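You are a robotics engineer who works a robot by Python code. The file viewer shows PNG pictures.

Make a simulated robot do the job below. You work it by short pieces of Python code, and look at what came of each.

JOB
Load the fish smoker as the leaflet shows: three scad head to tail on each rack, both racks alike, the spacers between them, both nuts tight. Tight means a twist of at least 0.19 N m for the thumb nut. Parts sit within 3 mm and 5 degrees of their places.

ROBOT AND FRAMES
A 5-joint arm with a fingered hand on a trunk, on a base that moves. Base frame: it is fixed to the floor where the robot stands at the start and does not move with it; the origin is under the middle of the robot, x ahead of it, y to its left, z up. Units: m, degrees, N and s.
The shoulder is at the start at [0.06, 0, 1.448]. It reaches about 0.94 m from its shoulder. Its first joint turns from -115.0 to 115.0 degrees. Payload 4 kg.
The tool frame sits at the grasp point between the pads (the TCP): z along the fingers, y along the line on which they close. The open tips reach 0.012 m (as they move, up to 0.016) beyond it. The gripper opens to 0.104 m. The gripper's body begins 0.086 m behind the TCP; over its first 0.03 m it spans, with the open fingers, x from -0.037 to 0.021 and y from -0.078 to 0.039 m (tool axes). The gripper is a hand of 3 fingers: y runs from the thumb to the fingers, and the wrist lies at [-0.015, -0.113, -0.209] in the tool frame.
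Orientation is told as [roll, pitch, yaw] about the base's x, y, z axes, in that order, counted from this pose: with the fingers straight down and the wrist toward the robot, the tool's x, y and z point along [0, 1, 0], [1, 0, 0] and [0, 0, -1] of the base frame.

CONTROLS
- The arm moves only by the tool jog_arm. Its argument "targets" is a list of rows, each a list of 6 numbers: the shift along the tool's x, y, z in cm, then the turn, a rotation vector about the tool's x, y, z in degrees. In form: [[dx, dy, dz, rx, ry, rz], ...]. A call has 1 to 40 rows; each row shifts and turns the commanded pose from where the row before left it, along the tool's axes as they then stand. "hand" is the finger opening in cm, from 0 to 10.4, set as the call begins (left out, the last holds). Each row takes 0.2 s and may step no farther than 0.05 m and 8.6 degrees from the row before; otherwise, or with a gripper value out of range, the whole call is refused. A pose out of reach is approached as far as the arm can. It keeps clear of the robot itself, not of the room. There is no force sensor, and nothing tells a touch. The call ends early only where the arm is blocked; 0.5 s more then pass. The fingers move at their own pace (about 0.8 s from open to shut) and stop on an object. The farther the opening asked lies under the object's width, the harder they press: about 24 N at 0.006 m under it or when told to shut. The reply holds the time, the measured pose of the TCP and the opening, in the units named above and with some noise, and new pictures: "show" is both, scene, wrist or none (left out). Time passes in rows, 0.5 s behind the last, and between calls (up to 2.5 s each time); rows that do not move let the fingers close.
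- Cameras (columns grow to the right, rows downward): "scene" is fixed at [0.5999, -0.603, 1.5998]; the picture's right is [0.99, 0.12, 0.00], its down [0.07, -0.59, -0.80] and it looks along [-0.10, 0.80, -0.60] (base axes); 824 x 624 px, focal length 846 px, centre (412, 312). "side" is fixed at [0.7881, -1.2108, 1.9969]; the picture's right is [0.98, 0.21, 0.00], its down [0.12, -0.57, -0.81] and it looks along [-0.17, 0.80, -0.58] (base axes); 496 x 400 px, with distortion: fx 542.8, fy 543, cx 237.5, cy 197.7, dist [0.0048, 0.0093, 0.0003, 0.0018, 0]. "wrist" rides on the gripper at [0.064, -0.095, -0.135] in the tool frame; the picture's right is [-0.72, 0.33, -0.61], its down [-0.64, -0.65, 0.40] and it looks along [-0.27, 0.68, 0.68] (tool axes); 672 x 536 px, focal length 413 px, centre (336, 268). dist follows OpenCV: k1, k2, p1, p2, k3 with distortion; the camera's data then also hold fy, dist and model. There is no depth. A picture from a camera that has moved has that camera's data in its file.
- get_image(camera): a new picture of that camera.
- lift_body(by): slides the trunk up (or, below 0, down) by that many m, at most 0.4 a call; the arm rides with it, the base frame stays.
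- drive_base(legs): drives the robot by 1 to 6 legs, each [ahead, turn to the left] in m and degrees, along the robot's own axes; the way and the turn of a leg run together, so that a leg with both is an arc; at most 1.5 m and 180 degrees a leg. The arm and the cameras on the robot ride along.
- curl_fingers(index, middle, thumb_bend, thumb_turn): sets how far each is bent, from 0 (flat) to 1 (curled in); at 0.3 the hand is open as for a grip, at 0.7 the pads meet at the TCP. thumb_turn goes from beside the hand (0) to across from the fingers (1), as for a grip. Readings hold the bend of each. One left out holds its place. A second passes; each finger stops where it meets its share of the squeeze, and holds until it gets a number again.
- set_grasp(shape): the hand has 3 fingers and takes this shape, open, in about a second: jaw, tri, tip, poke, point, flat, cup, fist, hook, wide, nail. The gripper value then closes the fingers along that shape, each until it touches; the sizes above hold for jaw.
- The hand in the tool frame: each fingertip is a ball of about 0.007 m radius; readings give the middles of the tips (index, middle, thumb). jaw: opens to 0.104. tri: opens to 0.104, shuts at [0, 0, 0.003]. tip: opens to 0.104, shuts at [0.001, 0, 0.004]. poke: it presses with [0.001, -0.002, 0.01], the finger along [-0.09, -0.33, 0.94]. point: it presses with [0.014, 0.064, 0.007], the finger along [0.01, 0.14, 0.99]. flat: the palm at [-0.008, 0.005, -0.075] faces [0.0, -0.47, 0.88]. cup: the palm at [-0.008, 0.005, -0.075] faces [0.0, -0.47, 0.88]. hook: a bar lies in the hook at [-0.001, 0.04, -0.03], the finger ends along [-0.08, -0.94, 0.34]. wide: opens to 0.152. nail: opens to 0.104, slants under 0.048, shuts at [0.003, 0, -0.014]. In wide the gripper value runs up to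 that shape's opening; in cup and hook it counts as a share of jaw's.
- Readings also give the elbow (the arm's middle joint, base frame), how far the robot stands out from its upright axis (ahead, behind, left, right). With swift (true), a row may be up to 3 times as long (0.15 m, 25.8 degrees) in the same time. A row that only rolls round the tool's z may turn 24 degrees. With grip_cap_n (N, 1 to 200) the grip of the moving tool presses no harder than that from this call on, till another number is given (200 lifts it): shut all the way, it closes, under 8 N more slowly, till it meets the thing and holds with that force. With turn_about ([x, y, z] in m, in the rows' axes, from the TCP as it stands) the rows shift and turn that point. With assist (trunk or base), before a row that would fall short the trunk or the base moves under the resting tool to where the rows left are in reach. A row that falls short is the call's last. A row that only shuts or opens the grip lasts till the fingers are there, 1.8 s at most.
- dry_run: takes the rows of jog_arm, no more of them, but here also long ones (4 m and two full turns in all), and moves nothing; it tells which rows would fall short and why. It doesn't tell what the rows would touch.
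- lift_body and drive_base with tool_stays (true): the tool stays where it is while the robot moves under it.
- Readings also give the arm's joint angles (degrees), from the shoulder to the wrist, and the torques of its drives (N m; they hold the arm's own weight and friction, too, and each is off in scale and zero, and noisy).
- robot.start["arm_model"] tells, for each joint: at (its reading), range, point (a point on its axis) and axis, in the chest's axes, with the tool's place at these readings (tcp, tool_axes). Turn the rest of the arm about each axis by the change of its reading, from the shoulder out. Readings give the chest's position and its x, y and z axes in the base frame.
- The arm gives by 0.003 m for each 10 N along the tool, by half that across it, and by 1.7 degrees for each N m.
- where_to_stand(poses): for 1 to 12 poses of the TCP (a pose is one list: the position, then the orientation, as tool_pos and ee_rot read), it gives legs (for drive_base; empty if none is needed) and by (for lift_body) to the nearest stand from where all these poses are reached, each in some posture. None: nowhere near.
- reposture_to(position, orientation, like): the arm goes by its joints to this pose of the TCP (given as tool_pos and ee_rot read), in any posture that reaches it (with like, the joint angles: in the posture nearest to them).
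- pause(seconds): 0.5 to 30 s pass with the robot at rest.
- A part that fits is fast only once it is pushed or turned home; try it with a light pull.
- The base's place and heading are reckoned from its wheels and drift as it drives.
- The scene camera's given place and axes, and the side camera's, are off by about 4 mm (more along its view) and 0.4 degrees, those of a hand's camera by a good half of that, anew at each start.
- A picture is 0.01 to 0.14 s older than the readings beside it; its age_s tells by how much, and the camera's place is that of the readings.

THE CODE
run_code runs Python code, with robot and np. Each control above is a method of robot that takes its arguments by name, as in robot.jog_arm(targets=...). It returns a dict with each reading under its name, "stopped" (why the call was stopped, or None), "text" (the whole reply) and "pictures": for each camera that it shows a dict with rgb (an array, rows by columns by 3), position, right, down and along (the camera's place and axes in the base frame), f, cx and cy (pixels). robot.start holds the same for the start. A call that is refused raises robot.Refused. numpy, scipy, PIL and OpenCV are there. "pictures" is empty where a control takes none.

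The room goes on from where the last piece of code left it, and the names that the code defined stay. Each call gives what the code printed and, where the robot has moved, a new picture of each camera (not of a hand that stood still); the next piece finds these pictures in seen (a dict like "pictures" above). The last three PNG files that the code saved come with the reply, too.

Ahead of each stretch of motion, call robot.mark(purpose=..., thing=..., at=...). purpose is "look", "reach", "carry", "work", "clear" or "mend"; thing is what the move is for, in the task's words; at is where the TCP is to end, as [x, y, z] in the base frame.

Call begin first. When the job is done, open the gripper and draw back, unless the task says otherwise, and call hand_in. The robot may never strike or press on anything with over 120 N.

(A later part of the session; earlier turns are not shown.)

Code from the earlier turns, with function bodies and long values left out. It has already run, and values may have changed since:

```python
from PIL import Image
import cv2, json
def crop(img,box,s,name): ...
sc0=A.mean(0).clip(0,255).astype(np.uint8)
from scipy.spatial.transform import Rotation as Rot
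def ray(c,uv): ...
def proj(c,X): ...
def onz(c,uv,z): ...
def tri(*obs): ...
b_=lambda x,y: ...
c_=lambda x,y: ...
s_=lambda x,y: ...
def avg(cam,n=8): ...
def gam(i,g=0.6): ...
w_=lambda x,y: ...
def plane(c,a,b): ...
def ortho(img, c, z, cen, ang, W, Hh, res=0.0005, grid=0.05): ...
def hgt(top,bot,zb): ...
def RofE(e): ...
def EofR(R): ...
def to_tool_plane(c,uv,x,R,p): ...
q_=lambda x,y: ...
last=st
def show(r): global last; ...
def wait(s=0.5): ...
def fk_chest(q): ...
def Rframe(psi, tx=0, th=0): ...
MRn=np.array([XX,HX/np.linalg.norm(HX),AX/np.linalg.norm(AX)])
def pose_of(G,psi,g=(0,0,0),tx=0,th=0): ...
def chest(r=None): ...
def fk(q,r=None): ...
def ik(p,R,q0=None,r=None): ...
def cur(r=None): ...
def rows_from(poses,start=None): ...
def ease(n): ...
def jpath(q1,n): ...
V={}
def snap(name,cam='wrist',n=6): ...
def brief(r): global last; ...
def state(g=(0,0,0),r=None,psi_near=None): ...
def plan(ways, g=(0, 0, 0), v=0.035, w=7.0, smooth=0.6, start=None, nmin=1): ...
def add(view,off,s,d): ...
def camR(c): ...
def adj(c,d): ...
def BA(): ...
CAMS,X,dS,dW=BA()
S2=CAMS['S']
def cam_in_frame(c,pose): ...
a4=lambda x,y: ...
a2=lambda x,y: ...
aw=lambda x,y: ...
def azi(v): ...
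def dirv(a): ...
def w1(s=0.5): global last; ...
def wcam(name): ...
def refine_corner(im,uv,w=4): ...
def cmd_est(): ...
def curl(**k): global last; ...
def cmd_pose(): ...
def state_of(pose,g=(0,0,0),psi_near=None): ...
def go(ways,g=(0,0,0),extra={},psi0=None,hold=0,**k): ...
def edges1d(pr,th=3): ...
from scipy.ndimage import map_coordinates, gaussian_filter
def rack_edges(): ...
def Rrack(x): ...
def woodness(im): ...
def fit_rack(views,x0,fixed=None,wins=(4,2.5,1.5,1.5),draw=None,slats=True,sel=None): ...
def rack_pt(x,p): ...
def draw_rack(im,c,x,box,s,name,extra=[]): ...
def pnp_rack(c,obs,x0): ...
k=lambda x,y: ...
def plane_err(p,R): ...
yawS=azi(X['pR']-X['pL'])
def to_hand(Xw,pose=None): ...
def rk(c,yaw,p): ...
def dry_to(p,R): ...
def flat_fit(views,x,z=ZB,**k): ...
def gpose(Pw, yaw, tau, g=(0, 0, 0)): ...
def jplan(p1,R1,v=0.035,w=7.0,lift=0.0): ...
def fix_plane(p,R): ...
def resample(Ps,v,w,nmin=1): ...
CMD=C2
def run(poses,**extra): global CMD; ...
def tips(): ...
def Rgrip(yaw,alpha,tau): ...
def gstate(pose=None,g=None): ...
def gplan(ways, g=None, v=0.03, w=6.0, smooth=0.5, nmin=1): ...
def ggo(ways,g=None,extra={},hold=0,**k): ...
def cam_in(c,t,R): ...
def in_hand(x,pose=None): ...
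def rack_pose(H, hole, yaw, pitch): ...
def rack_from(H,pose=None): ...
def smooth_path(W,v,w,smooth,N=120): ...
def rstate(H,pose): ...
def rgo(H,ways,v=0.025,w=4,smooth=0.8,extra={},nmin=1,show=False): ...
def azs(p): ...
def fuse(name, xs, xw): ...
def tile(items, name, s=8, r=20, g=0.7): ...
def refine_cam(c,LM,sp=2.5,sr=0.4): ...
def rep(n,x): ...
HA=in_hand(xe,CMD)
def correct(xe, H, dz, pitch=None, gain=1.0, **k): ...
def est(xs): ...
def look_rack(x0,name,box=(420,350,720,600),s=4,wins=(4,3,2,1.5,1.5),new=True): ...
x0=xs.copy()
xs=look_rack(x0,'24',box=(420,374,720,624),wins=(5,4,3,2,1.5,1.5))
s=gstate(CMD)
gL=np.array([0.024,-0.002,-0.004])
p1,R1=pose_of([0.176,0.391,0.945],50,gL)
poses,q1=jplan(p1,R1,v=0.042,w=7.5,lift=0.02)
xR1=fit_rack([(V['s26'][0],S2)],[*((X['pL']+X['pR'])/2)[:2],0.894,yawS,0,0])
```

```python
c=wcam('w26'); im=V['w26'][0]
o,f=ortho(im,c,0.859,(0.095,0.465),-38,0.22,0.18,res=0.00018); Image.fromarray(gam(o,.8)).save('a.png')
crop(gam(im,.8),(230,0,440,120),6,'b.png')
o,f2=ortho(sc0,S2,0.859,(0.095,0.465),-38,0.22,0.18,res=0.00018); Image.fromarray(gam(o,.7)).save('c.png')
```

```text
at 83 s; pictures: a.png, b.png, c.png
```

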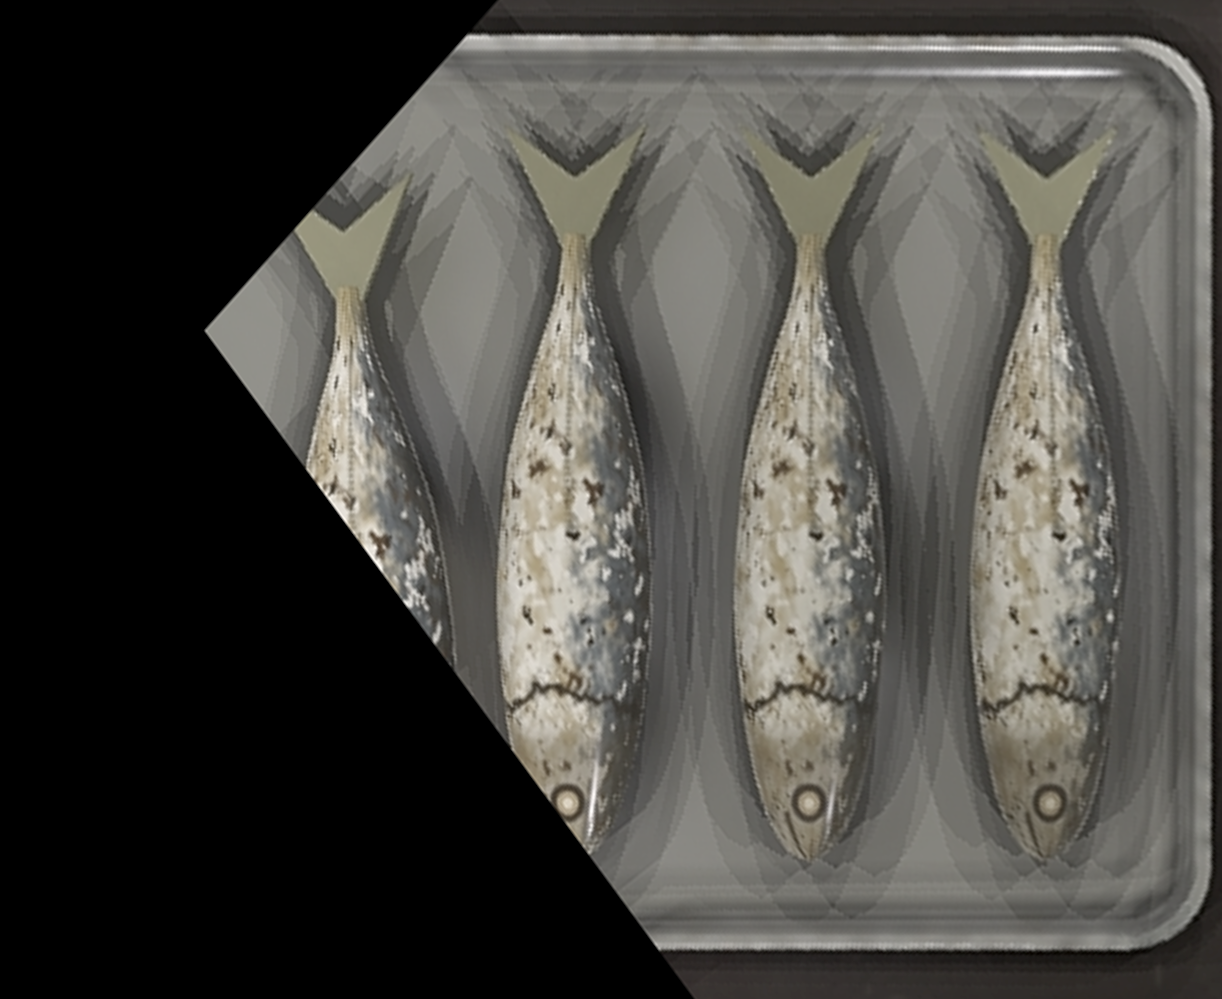

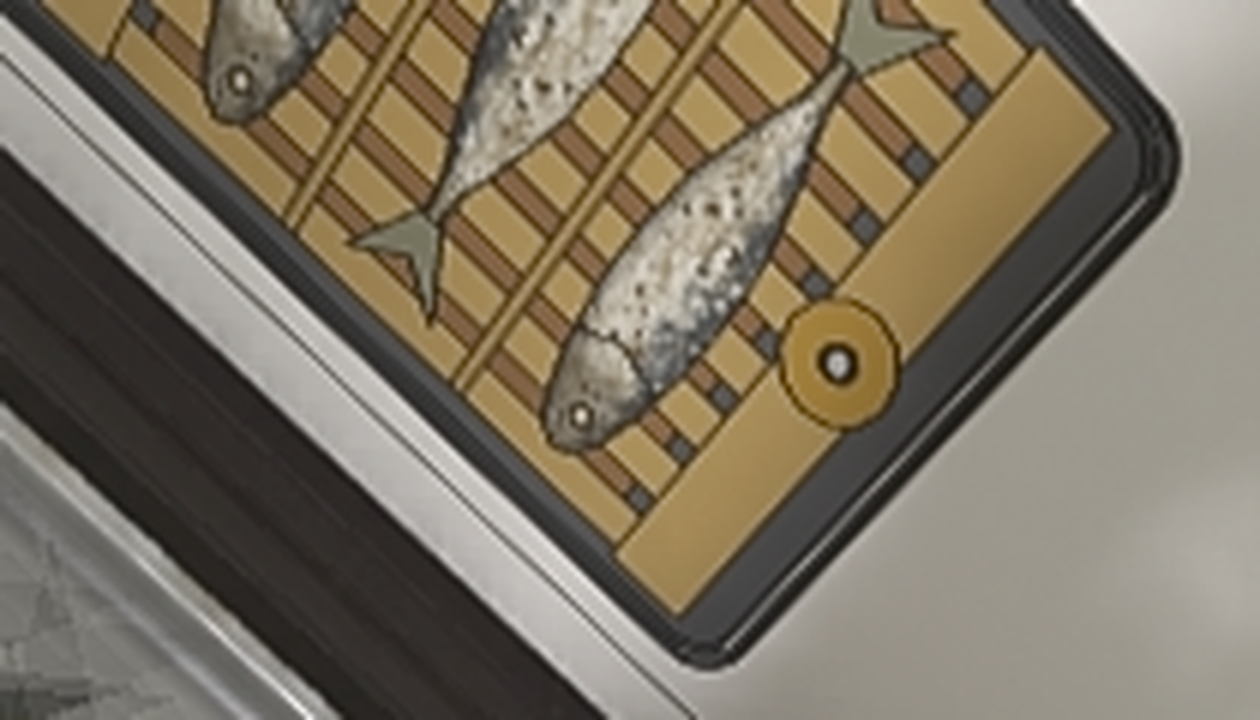

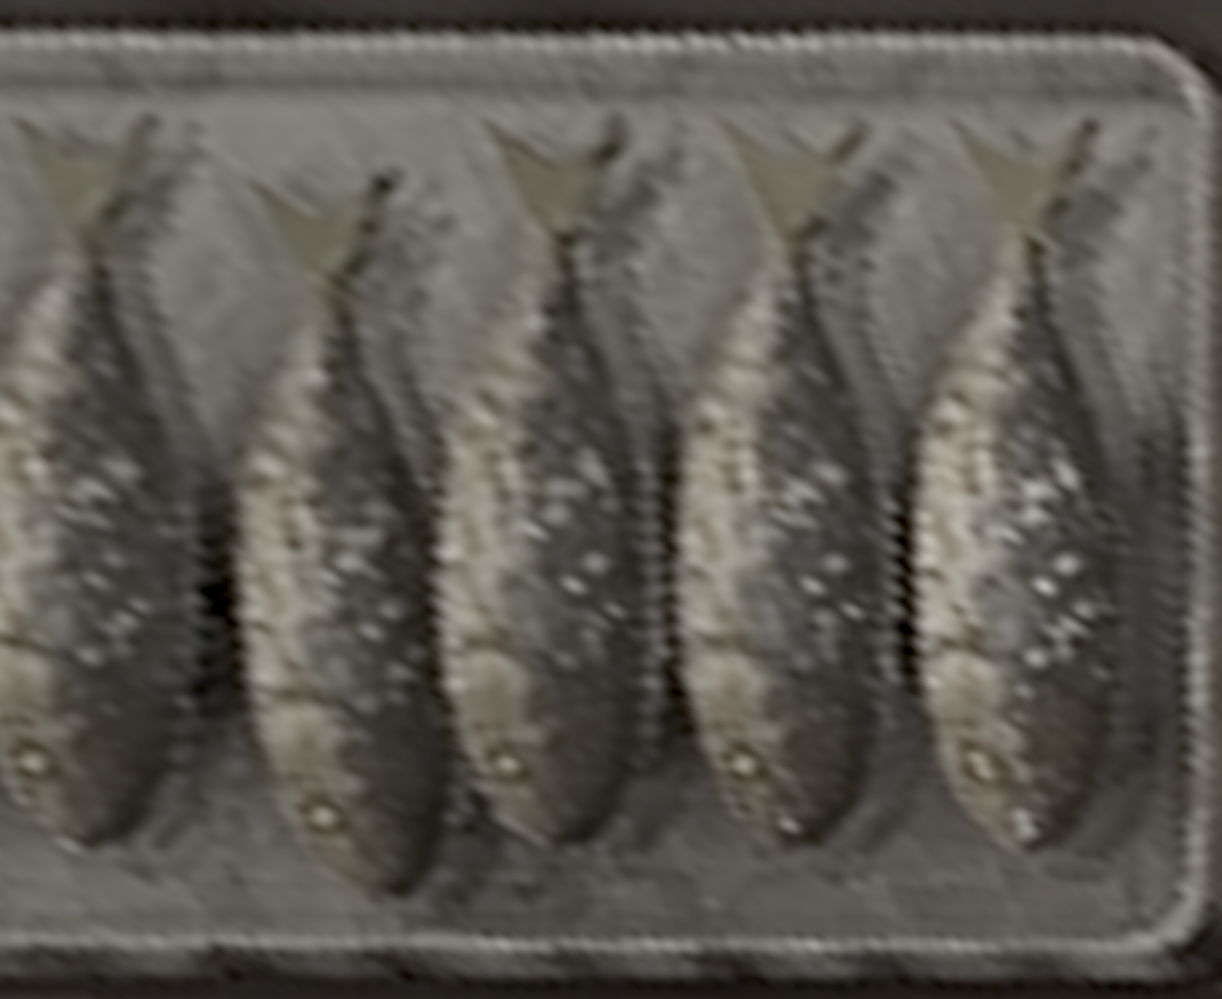

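```python
def both(pw,ps): return tri((c,proj(c,f(*pw))),(S2,proj(S2,f2(*ps))))
for n,a,b in[('eye',(1049,802),(985,765)),('fork',(1046,176),(1024,166)),('nose',(1042,863),(1025,848)),('eye2',(808,802),(745,764)),('fork2',(810,177),(792,166)),('rim',(1205,500),(1195,500)),('spot',(1078,636),(1037,585))]:
    print(n,*both(a,b))
lf=lambda x,y:[230+x/6,y/6]
src=np.float32([lf(616,553),lf(679,614),lf(1113,129),lf(1044,52),lf(838,364),lf(108,58),lf(636,527),lf(1025,66)])
dstp=np.float32([(76.5,-76),(98.5,-76),(98.5,76),(76.5,76),(87.5,0),(-76.5,-76),(76.5,-68),(76.5,73.5)])
Hl,_=cv2.findHomography(src[:6],dstp[:6]); print(cv2.perspectiveTransform(src[None],Hl)[0].round(1))
K=np.array([[6,0,660],[0,-6,510],[0,0,1.]]); Tsh=np.array([[1,0,.5],[0,1,.5],[0,0,1.]])
o=cv2.warpPerspective(gam(im,.8),K@Hl@Tsh,(1320,1020),flags=cv2.INTER_CUBIC)
for xx in(-51,0,51): cv2.line(o,(660+6*xx,0),(660+6*xx,1020),(255,0,0),1)
for yy in(-65,0,65): cv2.line(o,(0,510-6*yy),(1320,510-6*yy),(255,0,0),1)
Image.fromarray(o).save('a.png')
o,_=ortho(V['s26'][0],S2,0.8865,xR1[:2],xR1[3],0.22,0.17,res=0.0002); Image.fromarray(gam(o,.8)).save('b.png')
```

```text
eye [0.1242 0.3751 0.8671] [array([-0.6,  0.2]), array([0.2, 0. ])]
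fork [0.1921 0.4622 0.8619] [array([ 0.1, -0.1]), array([-0.,  0.])]
nose [0.1165 0.3664 0.8615] [array([ 0.5, -0.2]), array([-0.2, -0. ])]
eye2 [0.0911 0.4009 0.8675] [array([-1. ,  0.3]), array([0.3, 0. ])]
fork2 [0.1591 0.4881 0.8617] [array([ 0.4, -0.2]), array([-0.1,  0. ])]
rim [0.1787 0.399  0.86  ] [array([-0.6,  0.3]), array([ 0.3, -0.1])]
spot [0.1482 0.3955 0.866 ] [array([ 3.7, -1.5]), array([-1.4,  0.1])]
[[ 76.6 -76. ]
 [ 98.6 -75.9]
 [ 98.   76.7]
 [ 77.2  75.5]
 [ 87.2  -0.3]
 [-76.6 -75.9]
 [ 76.2 -66.8]
 [ 76.1  71. ]]
at 83 s; pictures: a.png, b.png
```

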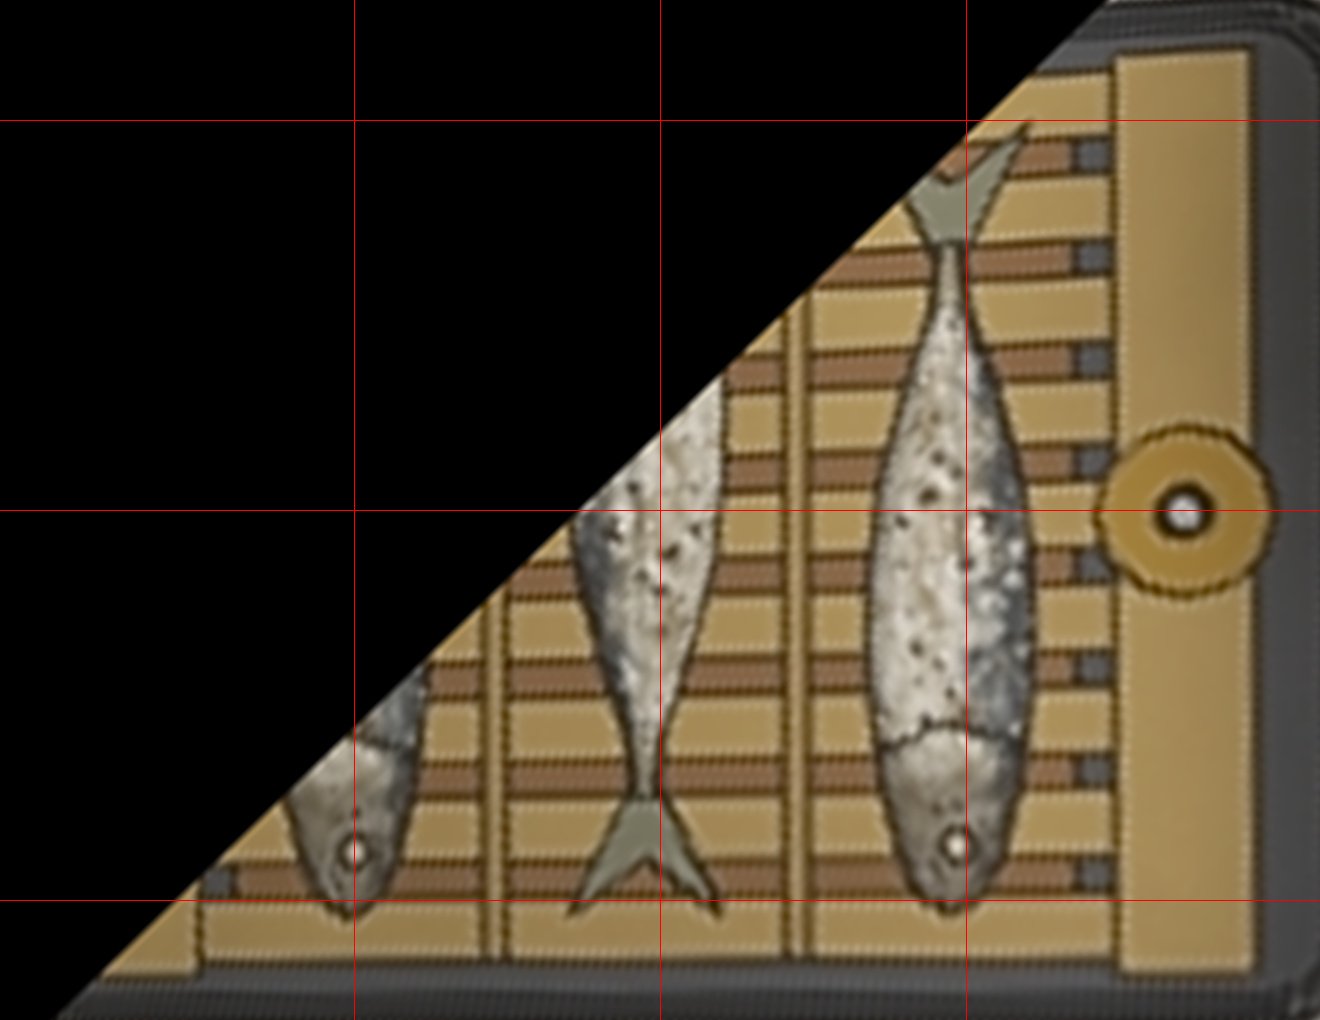

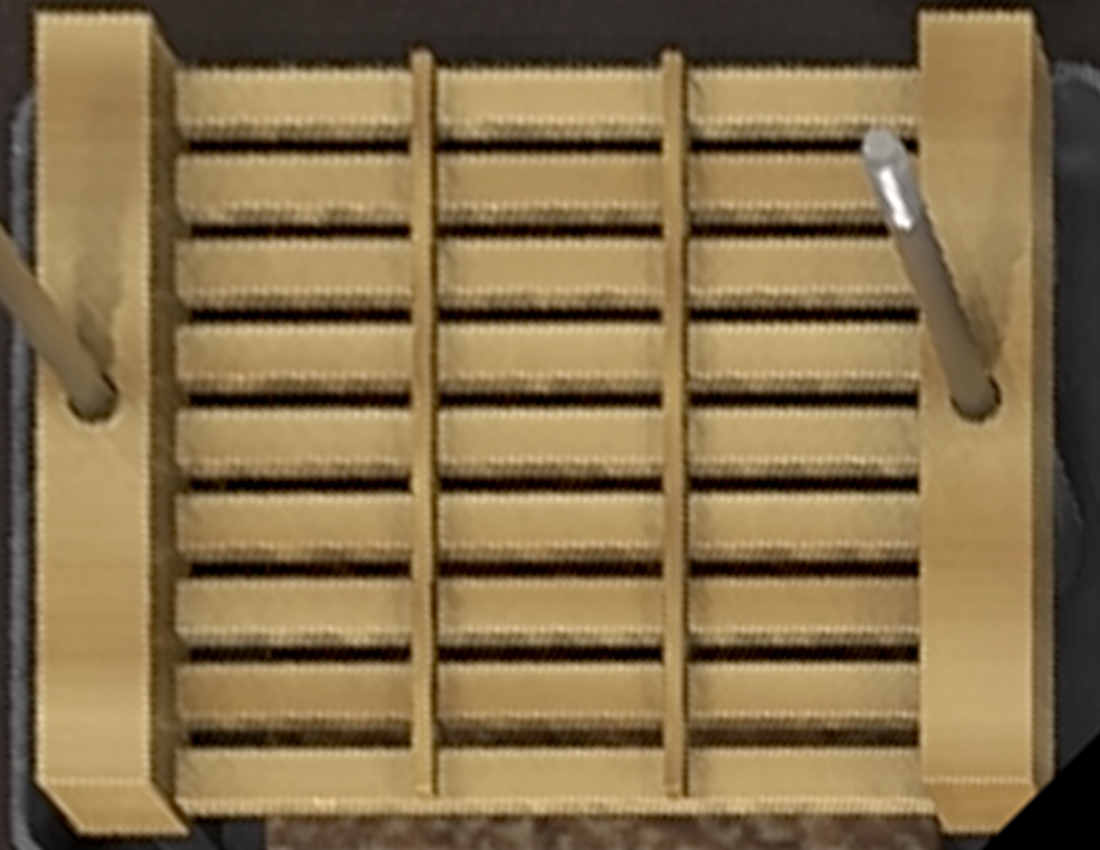

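```python
ZF=0.8617
def fishpose(nose,fork):
    d=fork-nose; d[2]=0; L=np.linalg.norm(d); d/=L; return nose+d*(0.0658+(L-0.122)/2),azi(d),L
F1=fishpose(onz(c,proj(c,f(1042,863)),ZF),onz(c,proj(c,f(1046,176)),ZF)); print(F1)
F2=fishpose(onz(c,proj(c,f(808,863)),ZF),onz(c,proj(c,f(810,177)),ZF)); print(F2)
gL=np.array([0.026,-0.002,-0.002])
G=F1[0]-dirv(F1[1])*0.008
go([[G[0],G[1],0.895,F1[1]]],g=gL,v=0.025,extra=dict(grip_cap_n=200))
curl(index=0.735,thumb_bend=0.70,thumb_turn=0.56)
for i in range(4): w1(0.7)
```

```text
(array([0.1571, 0.418 , 0.8617]), np.float64(51.66640388894443), np.float64(0.12230173654252477))
(array([0.1241, 0.4437, 0.8617]), np.float64(51.832957384319066), np.float64(0.12212216266689138))
t 84.4 stopped None pos [0.1755, 0.3977, 0.8928] rot [-0.1, 37.1, 51.5] q [-68.6, 45.3, 0.0, 100.9, 0.0, 33.9, 32.7] tq [0.37, -13.94, -0.7, -5.39, 0.05, -0.1, -0.01]
  bend [0.73, 1.0, 0.7, 0.86] xhd [[4.5, 0.8, 1.1], [-10.1, 28.8, -49.8], [25.1, -11.2, -4.9]]
  state [ 0.1539  0.4123  0.8948 51.5603  0.0995 -0.0798] want [ 0.1522  0.4118  0.895  51.6664  0.      0.    ]
curl {'index': 0.735, 'thumb_bend': 0.7, 'thumb_turn': 0.56} 
 85.7 [0.73, 1.0, 0.71, 0.69] [[4.5, 0.8, 1.1], [-10.1, 28.8, -49.8], [45.0, -4.3, -8.5]] 0.0258 None
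86.4 [0.73, 1.0, 0.73, 0.65] [[4.5, 0.8, 1.1], [-10.1, 28.8, -49.8], [53.1, -1.2, -10.5]] 0.0336
87.1 [0.73, 1.0, 0.73, 0.65] [[4.5, 0.8, 1.1], [-10.1, 28.8, -49.8], [53.1, -1.2, -10.5]] 0.0341
87.8 [0.73, 1.0, 0.74, 0.65] [[4.5, 0.8, 1.1], [-10.1, 28.8, -49.8], [53.1, -1.2, -10.5]] 0.0341
88.5 [0.73, 1.0, 0.74, 0.65] [[4.5, 0.8, 1.1], [-10.1, 28.8, -49.8], [53.1, -1.2, -10.5]] 0.0341
at 88 s; pictures: scene, wrist, side
```

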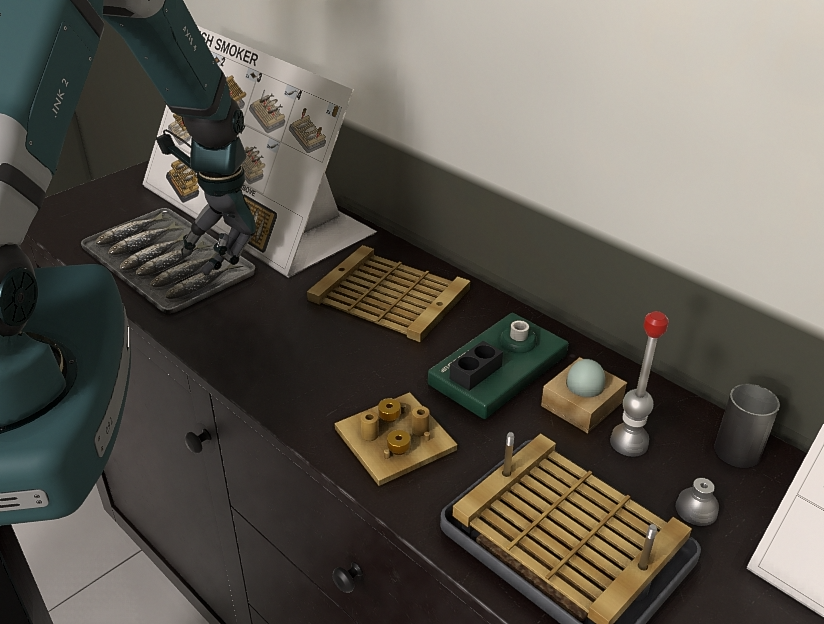

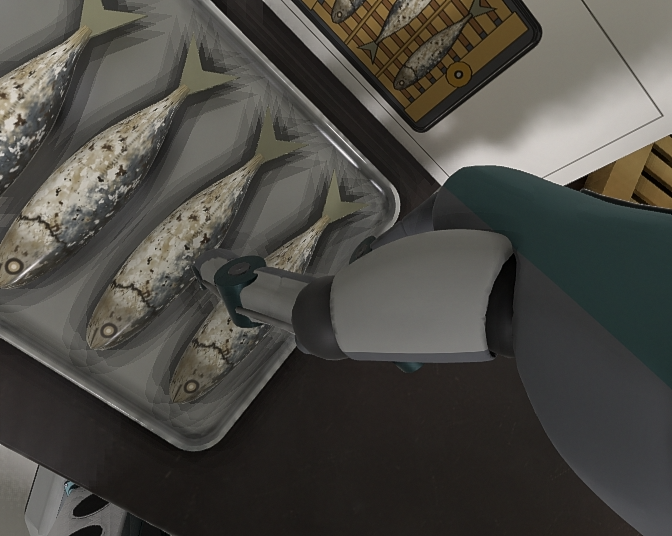

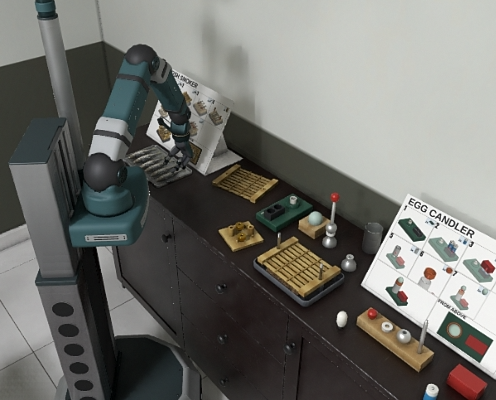

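```python
RES=0.0002
EYE=np.array([0.0003,-0.0548,0.0054]); FORK=np.array([0,0.0563,0]); PED=np.array([0,0.0455,0.0005])   # fish frame: X right, Y toward tail
def fpt(Fp,p,pitch=0):
    return np.asarray(Fp[0])+Rot.from_euler('ZX',[Fp[1]-90,pitch],degrees=True).as_matrix()@p
c26=wcam('w26'); i26=V['w26'][0]
def patch(im,c,Pw,yaw,W,Hh): return ortho(im,c,Pw[2],Pw[:2],yaw-90,W,Hh,res=RES)
e=onz(c26,proj(c26,f(808,802)),ZF+EYE[2]); EYE[:2]=(Rot.from_euler('z',F2[1]-90,degrees=True).as_matrix().T@(e-F2[0]))[:2]; print(EYE)
T_eye=patch(i26,c26,fpt(F2,EYE),F2[1],0.0102,0.0102)[0]
TAILC=np.array([0,0.052,0]); T_tail=patch(i26,c26,fpt(F2,TAILC),F2[1],0.028,0.032)[0]
# fin outline (mm, fish frame)
FIN=np.array([(-2.7,45.5),(-12.3,65.3),(0,56.4),(12.3,65.3),(2.7,45.5)])/1000
def finmask(shape):
    m=np.zeros((shape[0]*4,shape[1]*4),np.uint8); q=np.c_[(FIN[:,0]-TAILC[0])/RES+shape[1]/2,-(FIN[:,1]-TAILC[1])/RES+shape[0]/2]*4
    cv2.fillPoly(m,[np.round(q-.5).astype(np.int32)],255); return cv2.resize(m,(shape[1],shape[0]),interpolation=cv2.INTER_AREA)/255.
FM=finmask(T_tail.shape)
def peak(Rr):
    _,mx,_,(i,j)=cv2.minMaxLoc(Rr); o=[0,0]
    if 0<i<Rr.shape[1]-1: a,b,c_=Rr[j,i-1:i+2]; o[0]=.5*(a-c_)/(a-2*b+c_)
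    if 0<j<Rr.shape[0]-1: a,b,c_=Rr[j-1:j+2,i]; o[1]=.5*(a-c_)/(a-2*b+c_)
    return i+o[0],j+o[1],mx
def find_eye(im,c,Fp,pitch=0,rng=0.007,blur=0):
    o,g=patch(im,c,fpt(Fp,EYE,pitch),Fp[1],0.0102+2*rng,0.0102+2*rng); T=T_eye.astype(np.float32).mean(2)
    if blur: T=gaussian_filter(T,blur)
    i,j,mx=peak(cv2.matchTemplate(o.astype(np.float32).mean(2),T,cv2.TM_CCOEFF_NORMED)); return g(i+T.shape[1]/2,j+T.shape[0]/2),mx
def find_tail(im,c,Fp,pitch=0,rng=0.007):
    o,g=patch(im,c,fpt(Fp,TAILC,pitch),Fp[1],0.028+2*rng,0.032+2*rng); o=gaussian_filter(o.astype(np.float32),(1.5,1.5,0)); s=o.sum(2)+1
    a=(o[...,1]-o[...,2])/s; b=(o[...,0]-o[...,1])/s
    sc=np.exp(-((a-0.075)/0.04)**2-((b-0.008)/0.025)**2).astype(np.float32)
    i,j,mx=peak(cv2.matchTemplate(sc,FM.astype(np.float32),cv2.TM_CCOEFF_NORMED)); return g(i+FM.shape[1]/2,j+FM.shape[0]/2),mx
def find_fish(im,c,Fp,pitch=0,rng=0.007,name=None,blur=0):
    for it in range(2):
        e,s1=find_eye(im,c,Fp,pitch,rng,blur); t,s2=find_tail(im,c,Fp,pitch,rng)
        yaw=azi(t-e)-(azi(TAILC-EYE)-90); Fn=(np.zeros(3),yaw); cen=((e-fpt(Fn,EYE,pitch))+(t-fpt(Fn,TAILC,pitch)))/2; Fp=(cen,yaw); rng=0.003
    print('fish',cen.round(4),round(yaw,2),'scores',round(s1,2),round(s2,2),'len',round(np.linalg.norm(t-e)*1000,1),'of',round(np.linalg.norm(TAILC-EYE)*1000,1))
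    if name:
        o,g=ortho(im,c,Fp[0][2],Fp[0][:2],Fp[1],0.16,0.08,res=0.00013); o=gam(o,.75).copy(); Hh,W=o.shape[:2]
        def px(Pw): 
            q=onz(c,proj(c,Pw),Fp[0][2])-Fp[0]; return (W/2+q@dirv(Fp[1])/0.00013,Hh/2-q@dirv(Fp[1]+90)/0.00013)
        cv2.polylines(o,[np.round([px(fpt(Fp,np.r_[q,0],pitch)) for q in FIN]).astype(np.int32)],True,(255,0,0),1)
        cv2.circle(o,tuple(np.round(px(fpt(Fp,EYE,pitch))).astype(int).tolist()),24,(255,0,0),1); Image.fromarray(o).save(name)
    return Fp
t=T_tail[FM>.95].mean(0); print(t,(t[1]-t[2])/t.sum(),(t[0]-t[1])/t.sum())
find_fish(i26,c26,F2,name='a.png'); find_fish(i26,c26,F1)
snap('w27'); Fw=find_fish(V['w27'][0],wcam('w27'),F1,name='b.png'); print(to_hand(Fw[0])*1000,Fw[1]-state()[3])
```

```text
[ 0.0007 -0.0538  0.0054]
[109.801  107.6479  87.0834] 0.0675283840257934 0.007069955231846766
fish [0.1241 0.4435 0.8617] 51.71 scores 0.98 0.86 len 105.6 of 105.9
fish [0.1571 0.4178 0.8617] 51.8 scores 0.78 0.87 len 105.8 of 105.9
fish [0.1557 0.4178 0.8617] 51.91 scores 0.72 0.87 len 105.2 of 105.9
[28.2808  3.3778 31.1548] 0.3464227762190717
at 88 s; pictures: a.png, b.png
```

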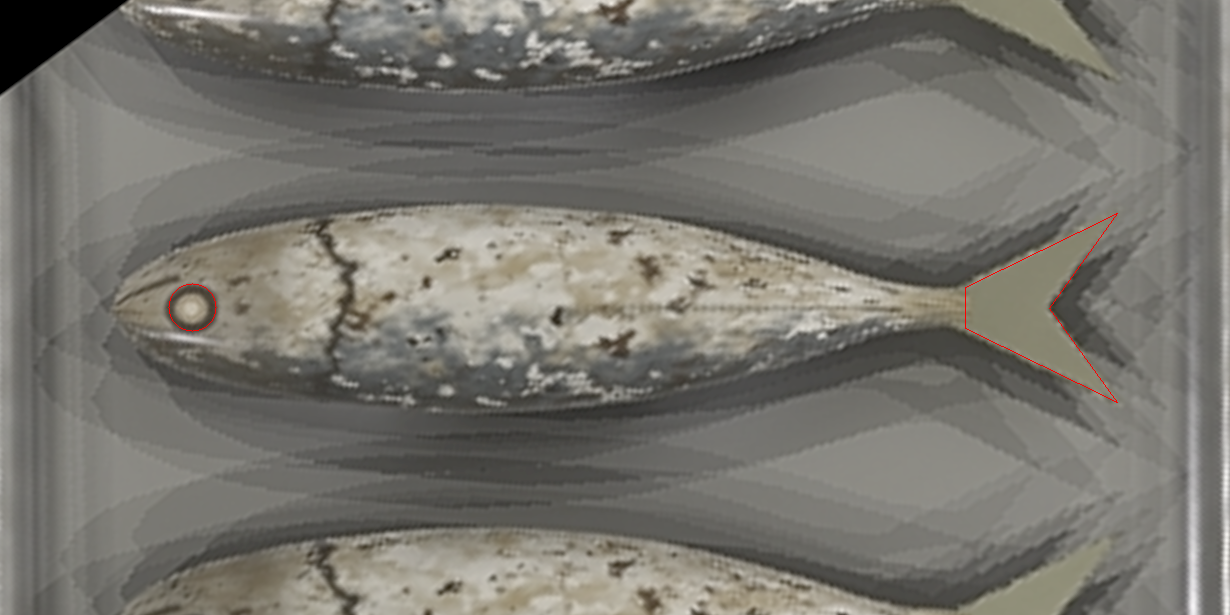

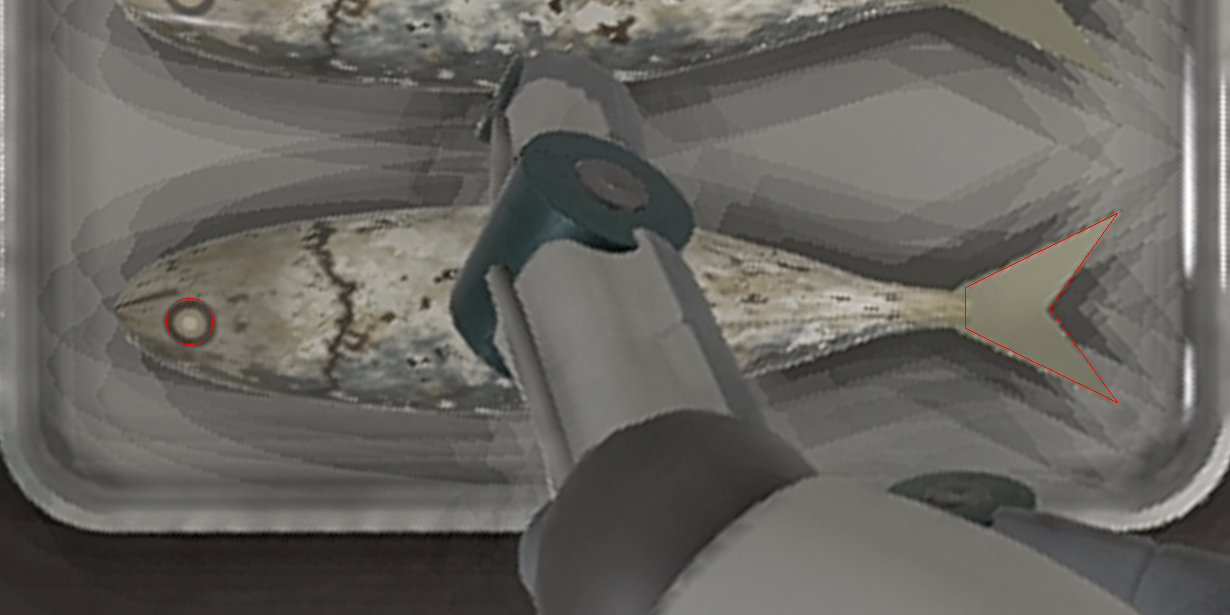

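```python
curl(index=0.75,thumb_bend=0.70,thumb_turn=0.60); w1(0.5)
def xhd(): return np.array(last['fingertips'])@MRn.T
t=xhd(); gFish=np.array([t[0,0]+0.022,0.006,t[0,2]+0.0035]); print(gFish)
go([[Fw[0][0],Fw[0][1],ZF,Fw[1]]],g=gFish,v=0.009,extra=dict(grip_cap_n=10))
snap('w28');snap('s28','scene'); Fw=find_fish(V['w28'][0],wcam('w28'),Fw,name='b.png'); print(to_hand(Fw[0])*1000,Fw[1]-state()[3],tips())
crop(gam(V['s28'][0]),(150,225,270,315),9,'a.png')
```

```text
curl {'index': 0.75, 'thumb_bend': 0.7, 'thumb_turn': 0.6} 
 89.3 [0.75, 1.0, 0.73, 0.69] [[5.7, -2.3, -4.2], [-10.1, 28.8, -49.8], [48.9, -3.8, -10.6]] 0.0287 None
89.8 [0.75, 1.0, 0.74, 0.7] [[5.7, -2.3, -4.2], [-10.1, 28.8, -49.8], [48.2, -3.2, -10.0]] 0.028
[ 0.0277  0.006  -0.0007]
t 91.0 stopped None pos [0.1743, 0.3964, 0.8613] rot [-0.1, 37.1, 51.5] q [-68.5, 49.3, 0.0, 100.2, 0.0, 30.7, 32.7] tq [0.78, -13.88, -0.58, -5.6, 0.05, -0.1, -0.05]
  bend [0.75, 1.0, 0.75, 0.67] xhd [[5.7, -2.3, -4.2], [-10.1, 28.8, -49.8], [51.4, -4.8, -10.6]]
  state [ 0.1563  0.4183  0.862  51.5603  0.0995 -0.0798] want [ 0.1557  0.4178  0.8617 51.9067  0.      0.    ]
fish [0.1558 0.418  0.8617] 51.8 scores 0.66 0.9 len 104.9 of 105.9
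[27.8941  5.413  -0.4482] 0.24333737659793542 [[0.1684 0.3981 0.8655]
 [0.2001 0.4128 0.9111]
 [0.1311 0.4246 0.8718]]
at 91 s; pictures: scene, wrist, side, b.png, a.png
```

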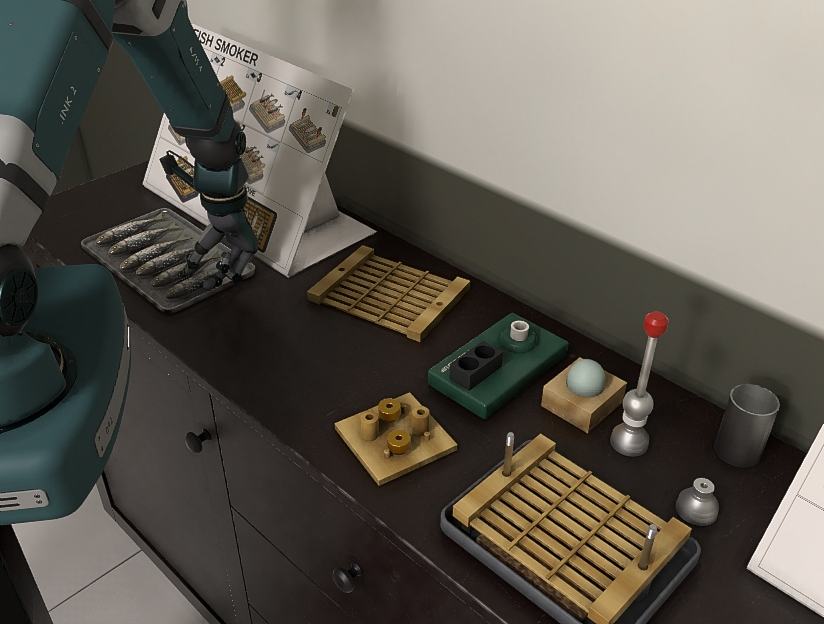

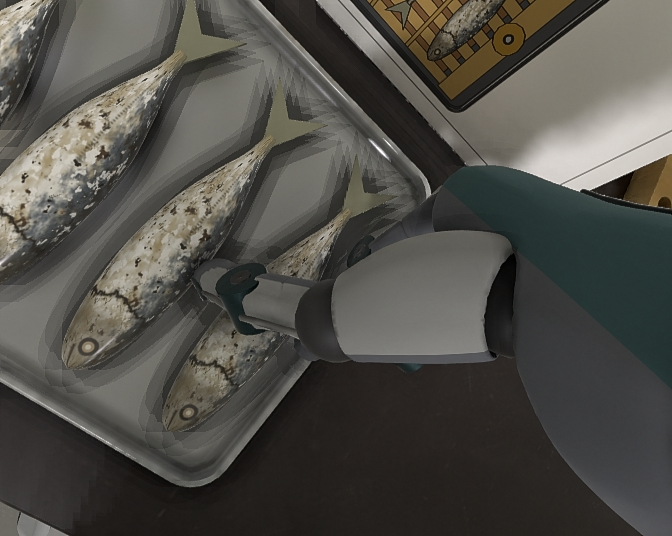

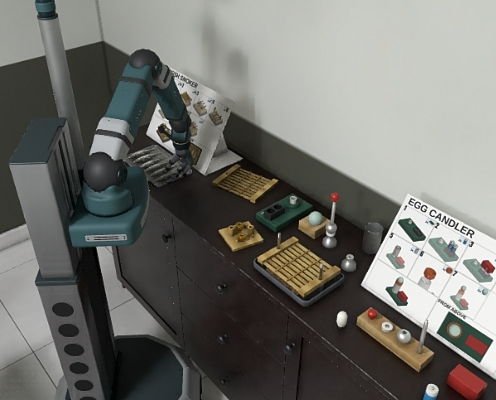

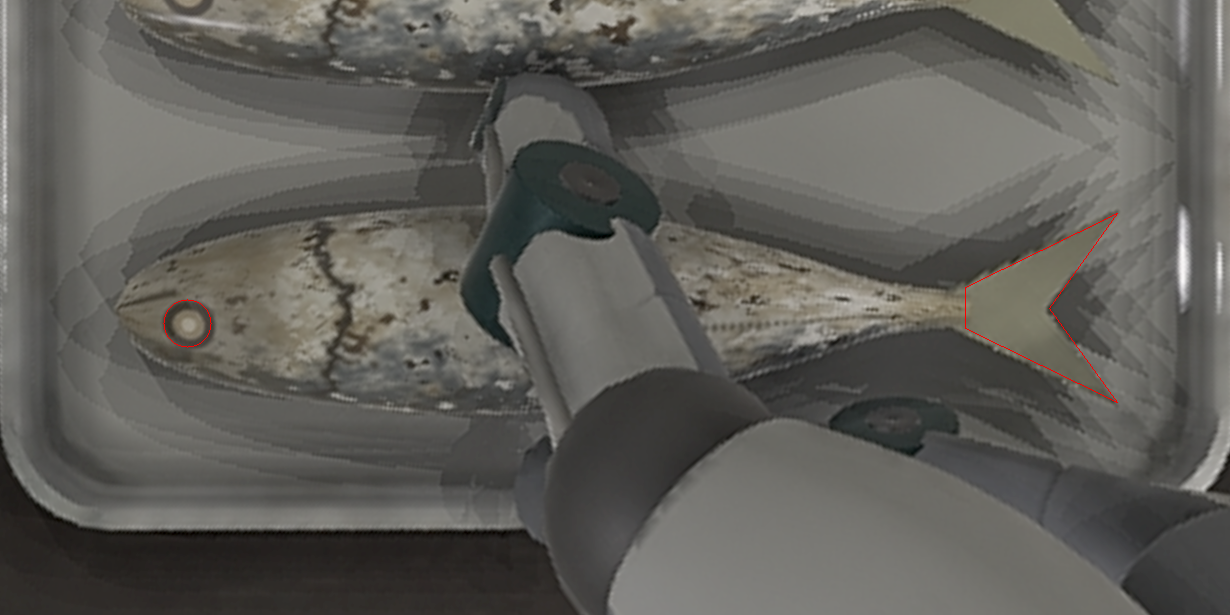

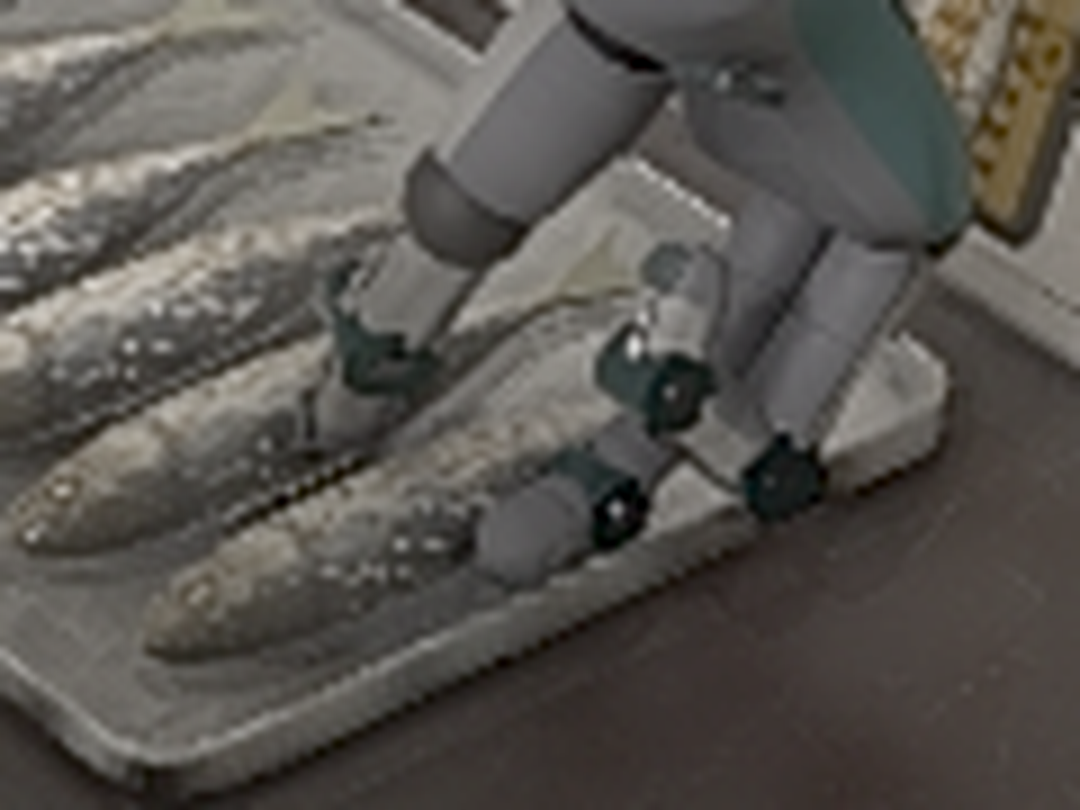

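```python
s=state_of(CMD,gFish,52); s[2]-=0.0025; go([s[:4]],g=gFish,v=0.003)
curl(thumb_bend=0.70,thumb_turn=0.80); w1(0.5); w1(0.5); print(last['tool_pos'],CMD[0])
snap('w29'); Fw=find_fish(V['w29'][0],wcam('w29'),Fw,name='b.png'); print(to_hand(Fw[0])*1000,Fw[1]-state()[3],tips())
```

```text
t 91.7 stopped None pos [0.1733, 0.3966, 0.86] rot [-0.1, 37.1, 51.5] q [-68.7, 49.6, 0.0, 100.1, 0.0, 30.4, 32.8] tq [0.32, -14.32, -0.61, -5.54, 0.06, -0.01, -0.06]
  bend [0.75, 1.0, 0.75, 0.66] xhd [[5.7, -2.3, -4.2], [-10.1, 28.8, -49.8], [51.9, -6.0, -11.7]]
  state [ 0.1553  0.4185  0.8607 51.5603  0.0995 -0.0798] want [ 0.1557  0.4178  0.8592 51.9067  0.      0.    ]
curl {'thumb_bend': 0.7, 'thumb_turn': 0.8} 
 93.0 [0.75, 1.0, 0.7, 0.82] [[6.1, -0.3, -4.9], [-10.1, 28.8, -49.8], [28.8, -26.6, -14.8]] 0.0213 None
93.5 [0.74, 1.0, 0.7, 0.82] [[5.3, -1.7, -2.9], [-10.1, 28.8, -49.8], [30.5, -22.1, -12.2]] 0.0192
94.0 [0.75, 1.0, 0.7, 0.79] [[5.1, -1.2, -5.4], [-10.1, 28.8, -49.8], [33.7, -19.5, -10.8]] 0.019
[0.1719, 0.3961, 0.8593] [0.1738 0.3959 0.8585]
fish [0.1532 0.4146 0.8617] 63.23 scores 0.16 0.24 len 106.0 of 105.9
[26.1627  2.9914 -2.4052] 11.328606320223258 [[0.1672 0.3983 0.8647]
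 [0.1977 0.4126 0.9091]
 [0.1334 0.4016 0.8702]]
at 94 s; pictures: scene, wrist, side, b.png
```

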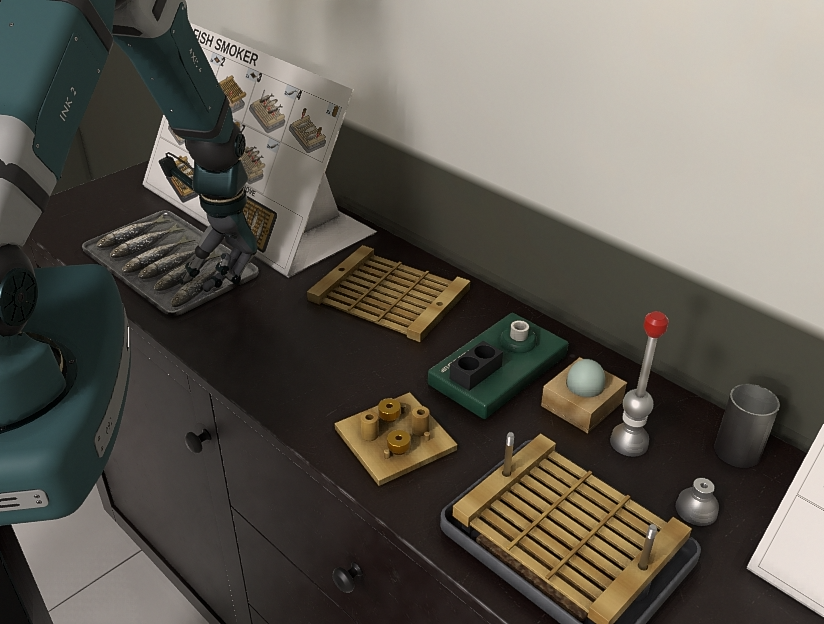

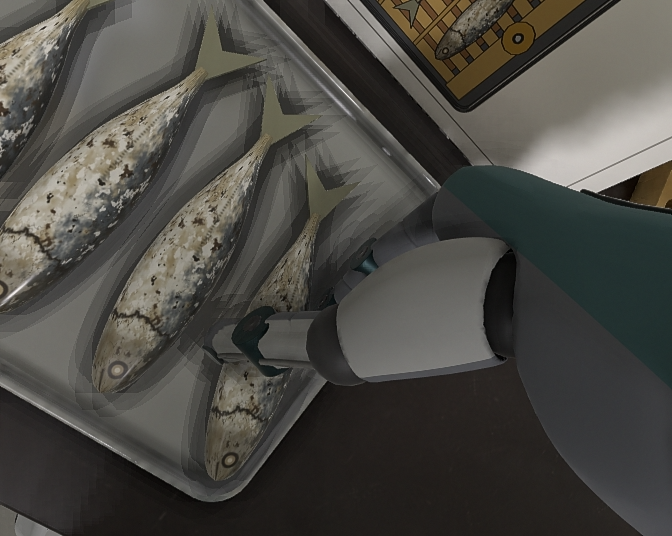

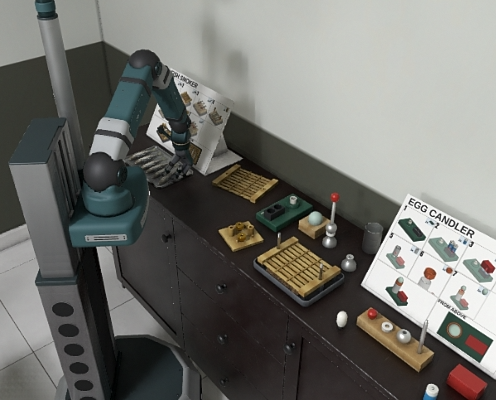

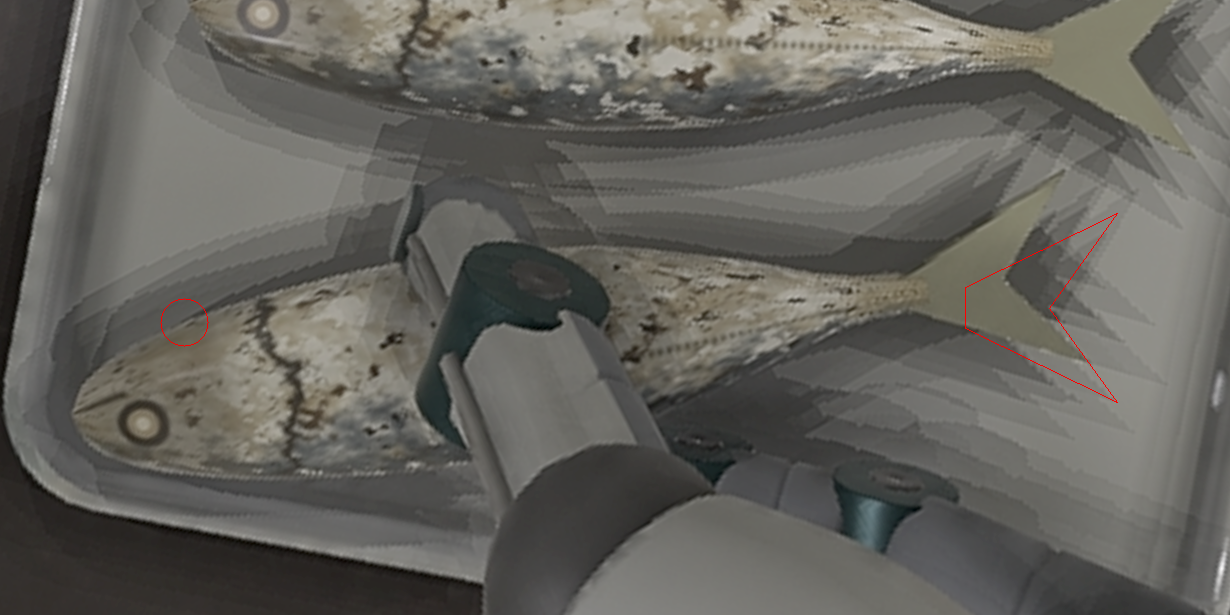

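```python
s=state_of(CMD,gFish,52); s[2]+=0.014
robot.mark(purpose='carry',thing='scad',at=[0.66,0.02,0.892])
go([s[:4]],g=gFish,v=0.004)
snap('w30');snap('s30','scene'); crop(gam(V['s30'][0]),(150,225,270,325),9,'a.png'); crop(gam(V['w30'][0],.7),(150,130,450,510),3,'b.png')
```

```text
t 95.0 stopped None pos [0.1743, 0.3954, 0.8727] rot [-0.1, 36.9, 51.9] q [-68.7, 47.7, 0.0, 100.8, 0.0, 31.6, 32.4] tq [0.29, -13.67, -0.66, -6.0, 0.07, 0.06, -0.07]
  bend [0.75, 1.0, 0.7, 0.8] xhd [[5.1, -0.3, -4.1], [-10.1, 28.8, -49.8], [33.1, -18.7, -10.6]]
  state [ 0.1562  0.4172  0.8734 51.9601 -0.1005 -0.08  ] want [ 0.1557  0.4178  0.8732 51.9067  0.      0.    ]
at 95 s; pictures: scene, wrist, side, a.png, b.png
```

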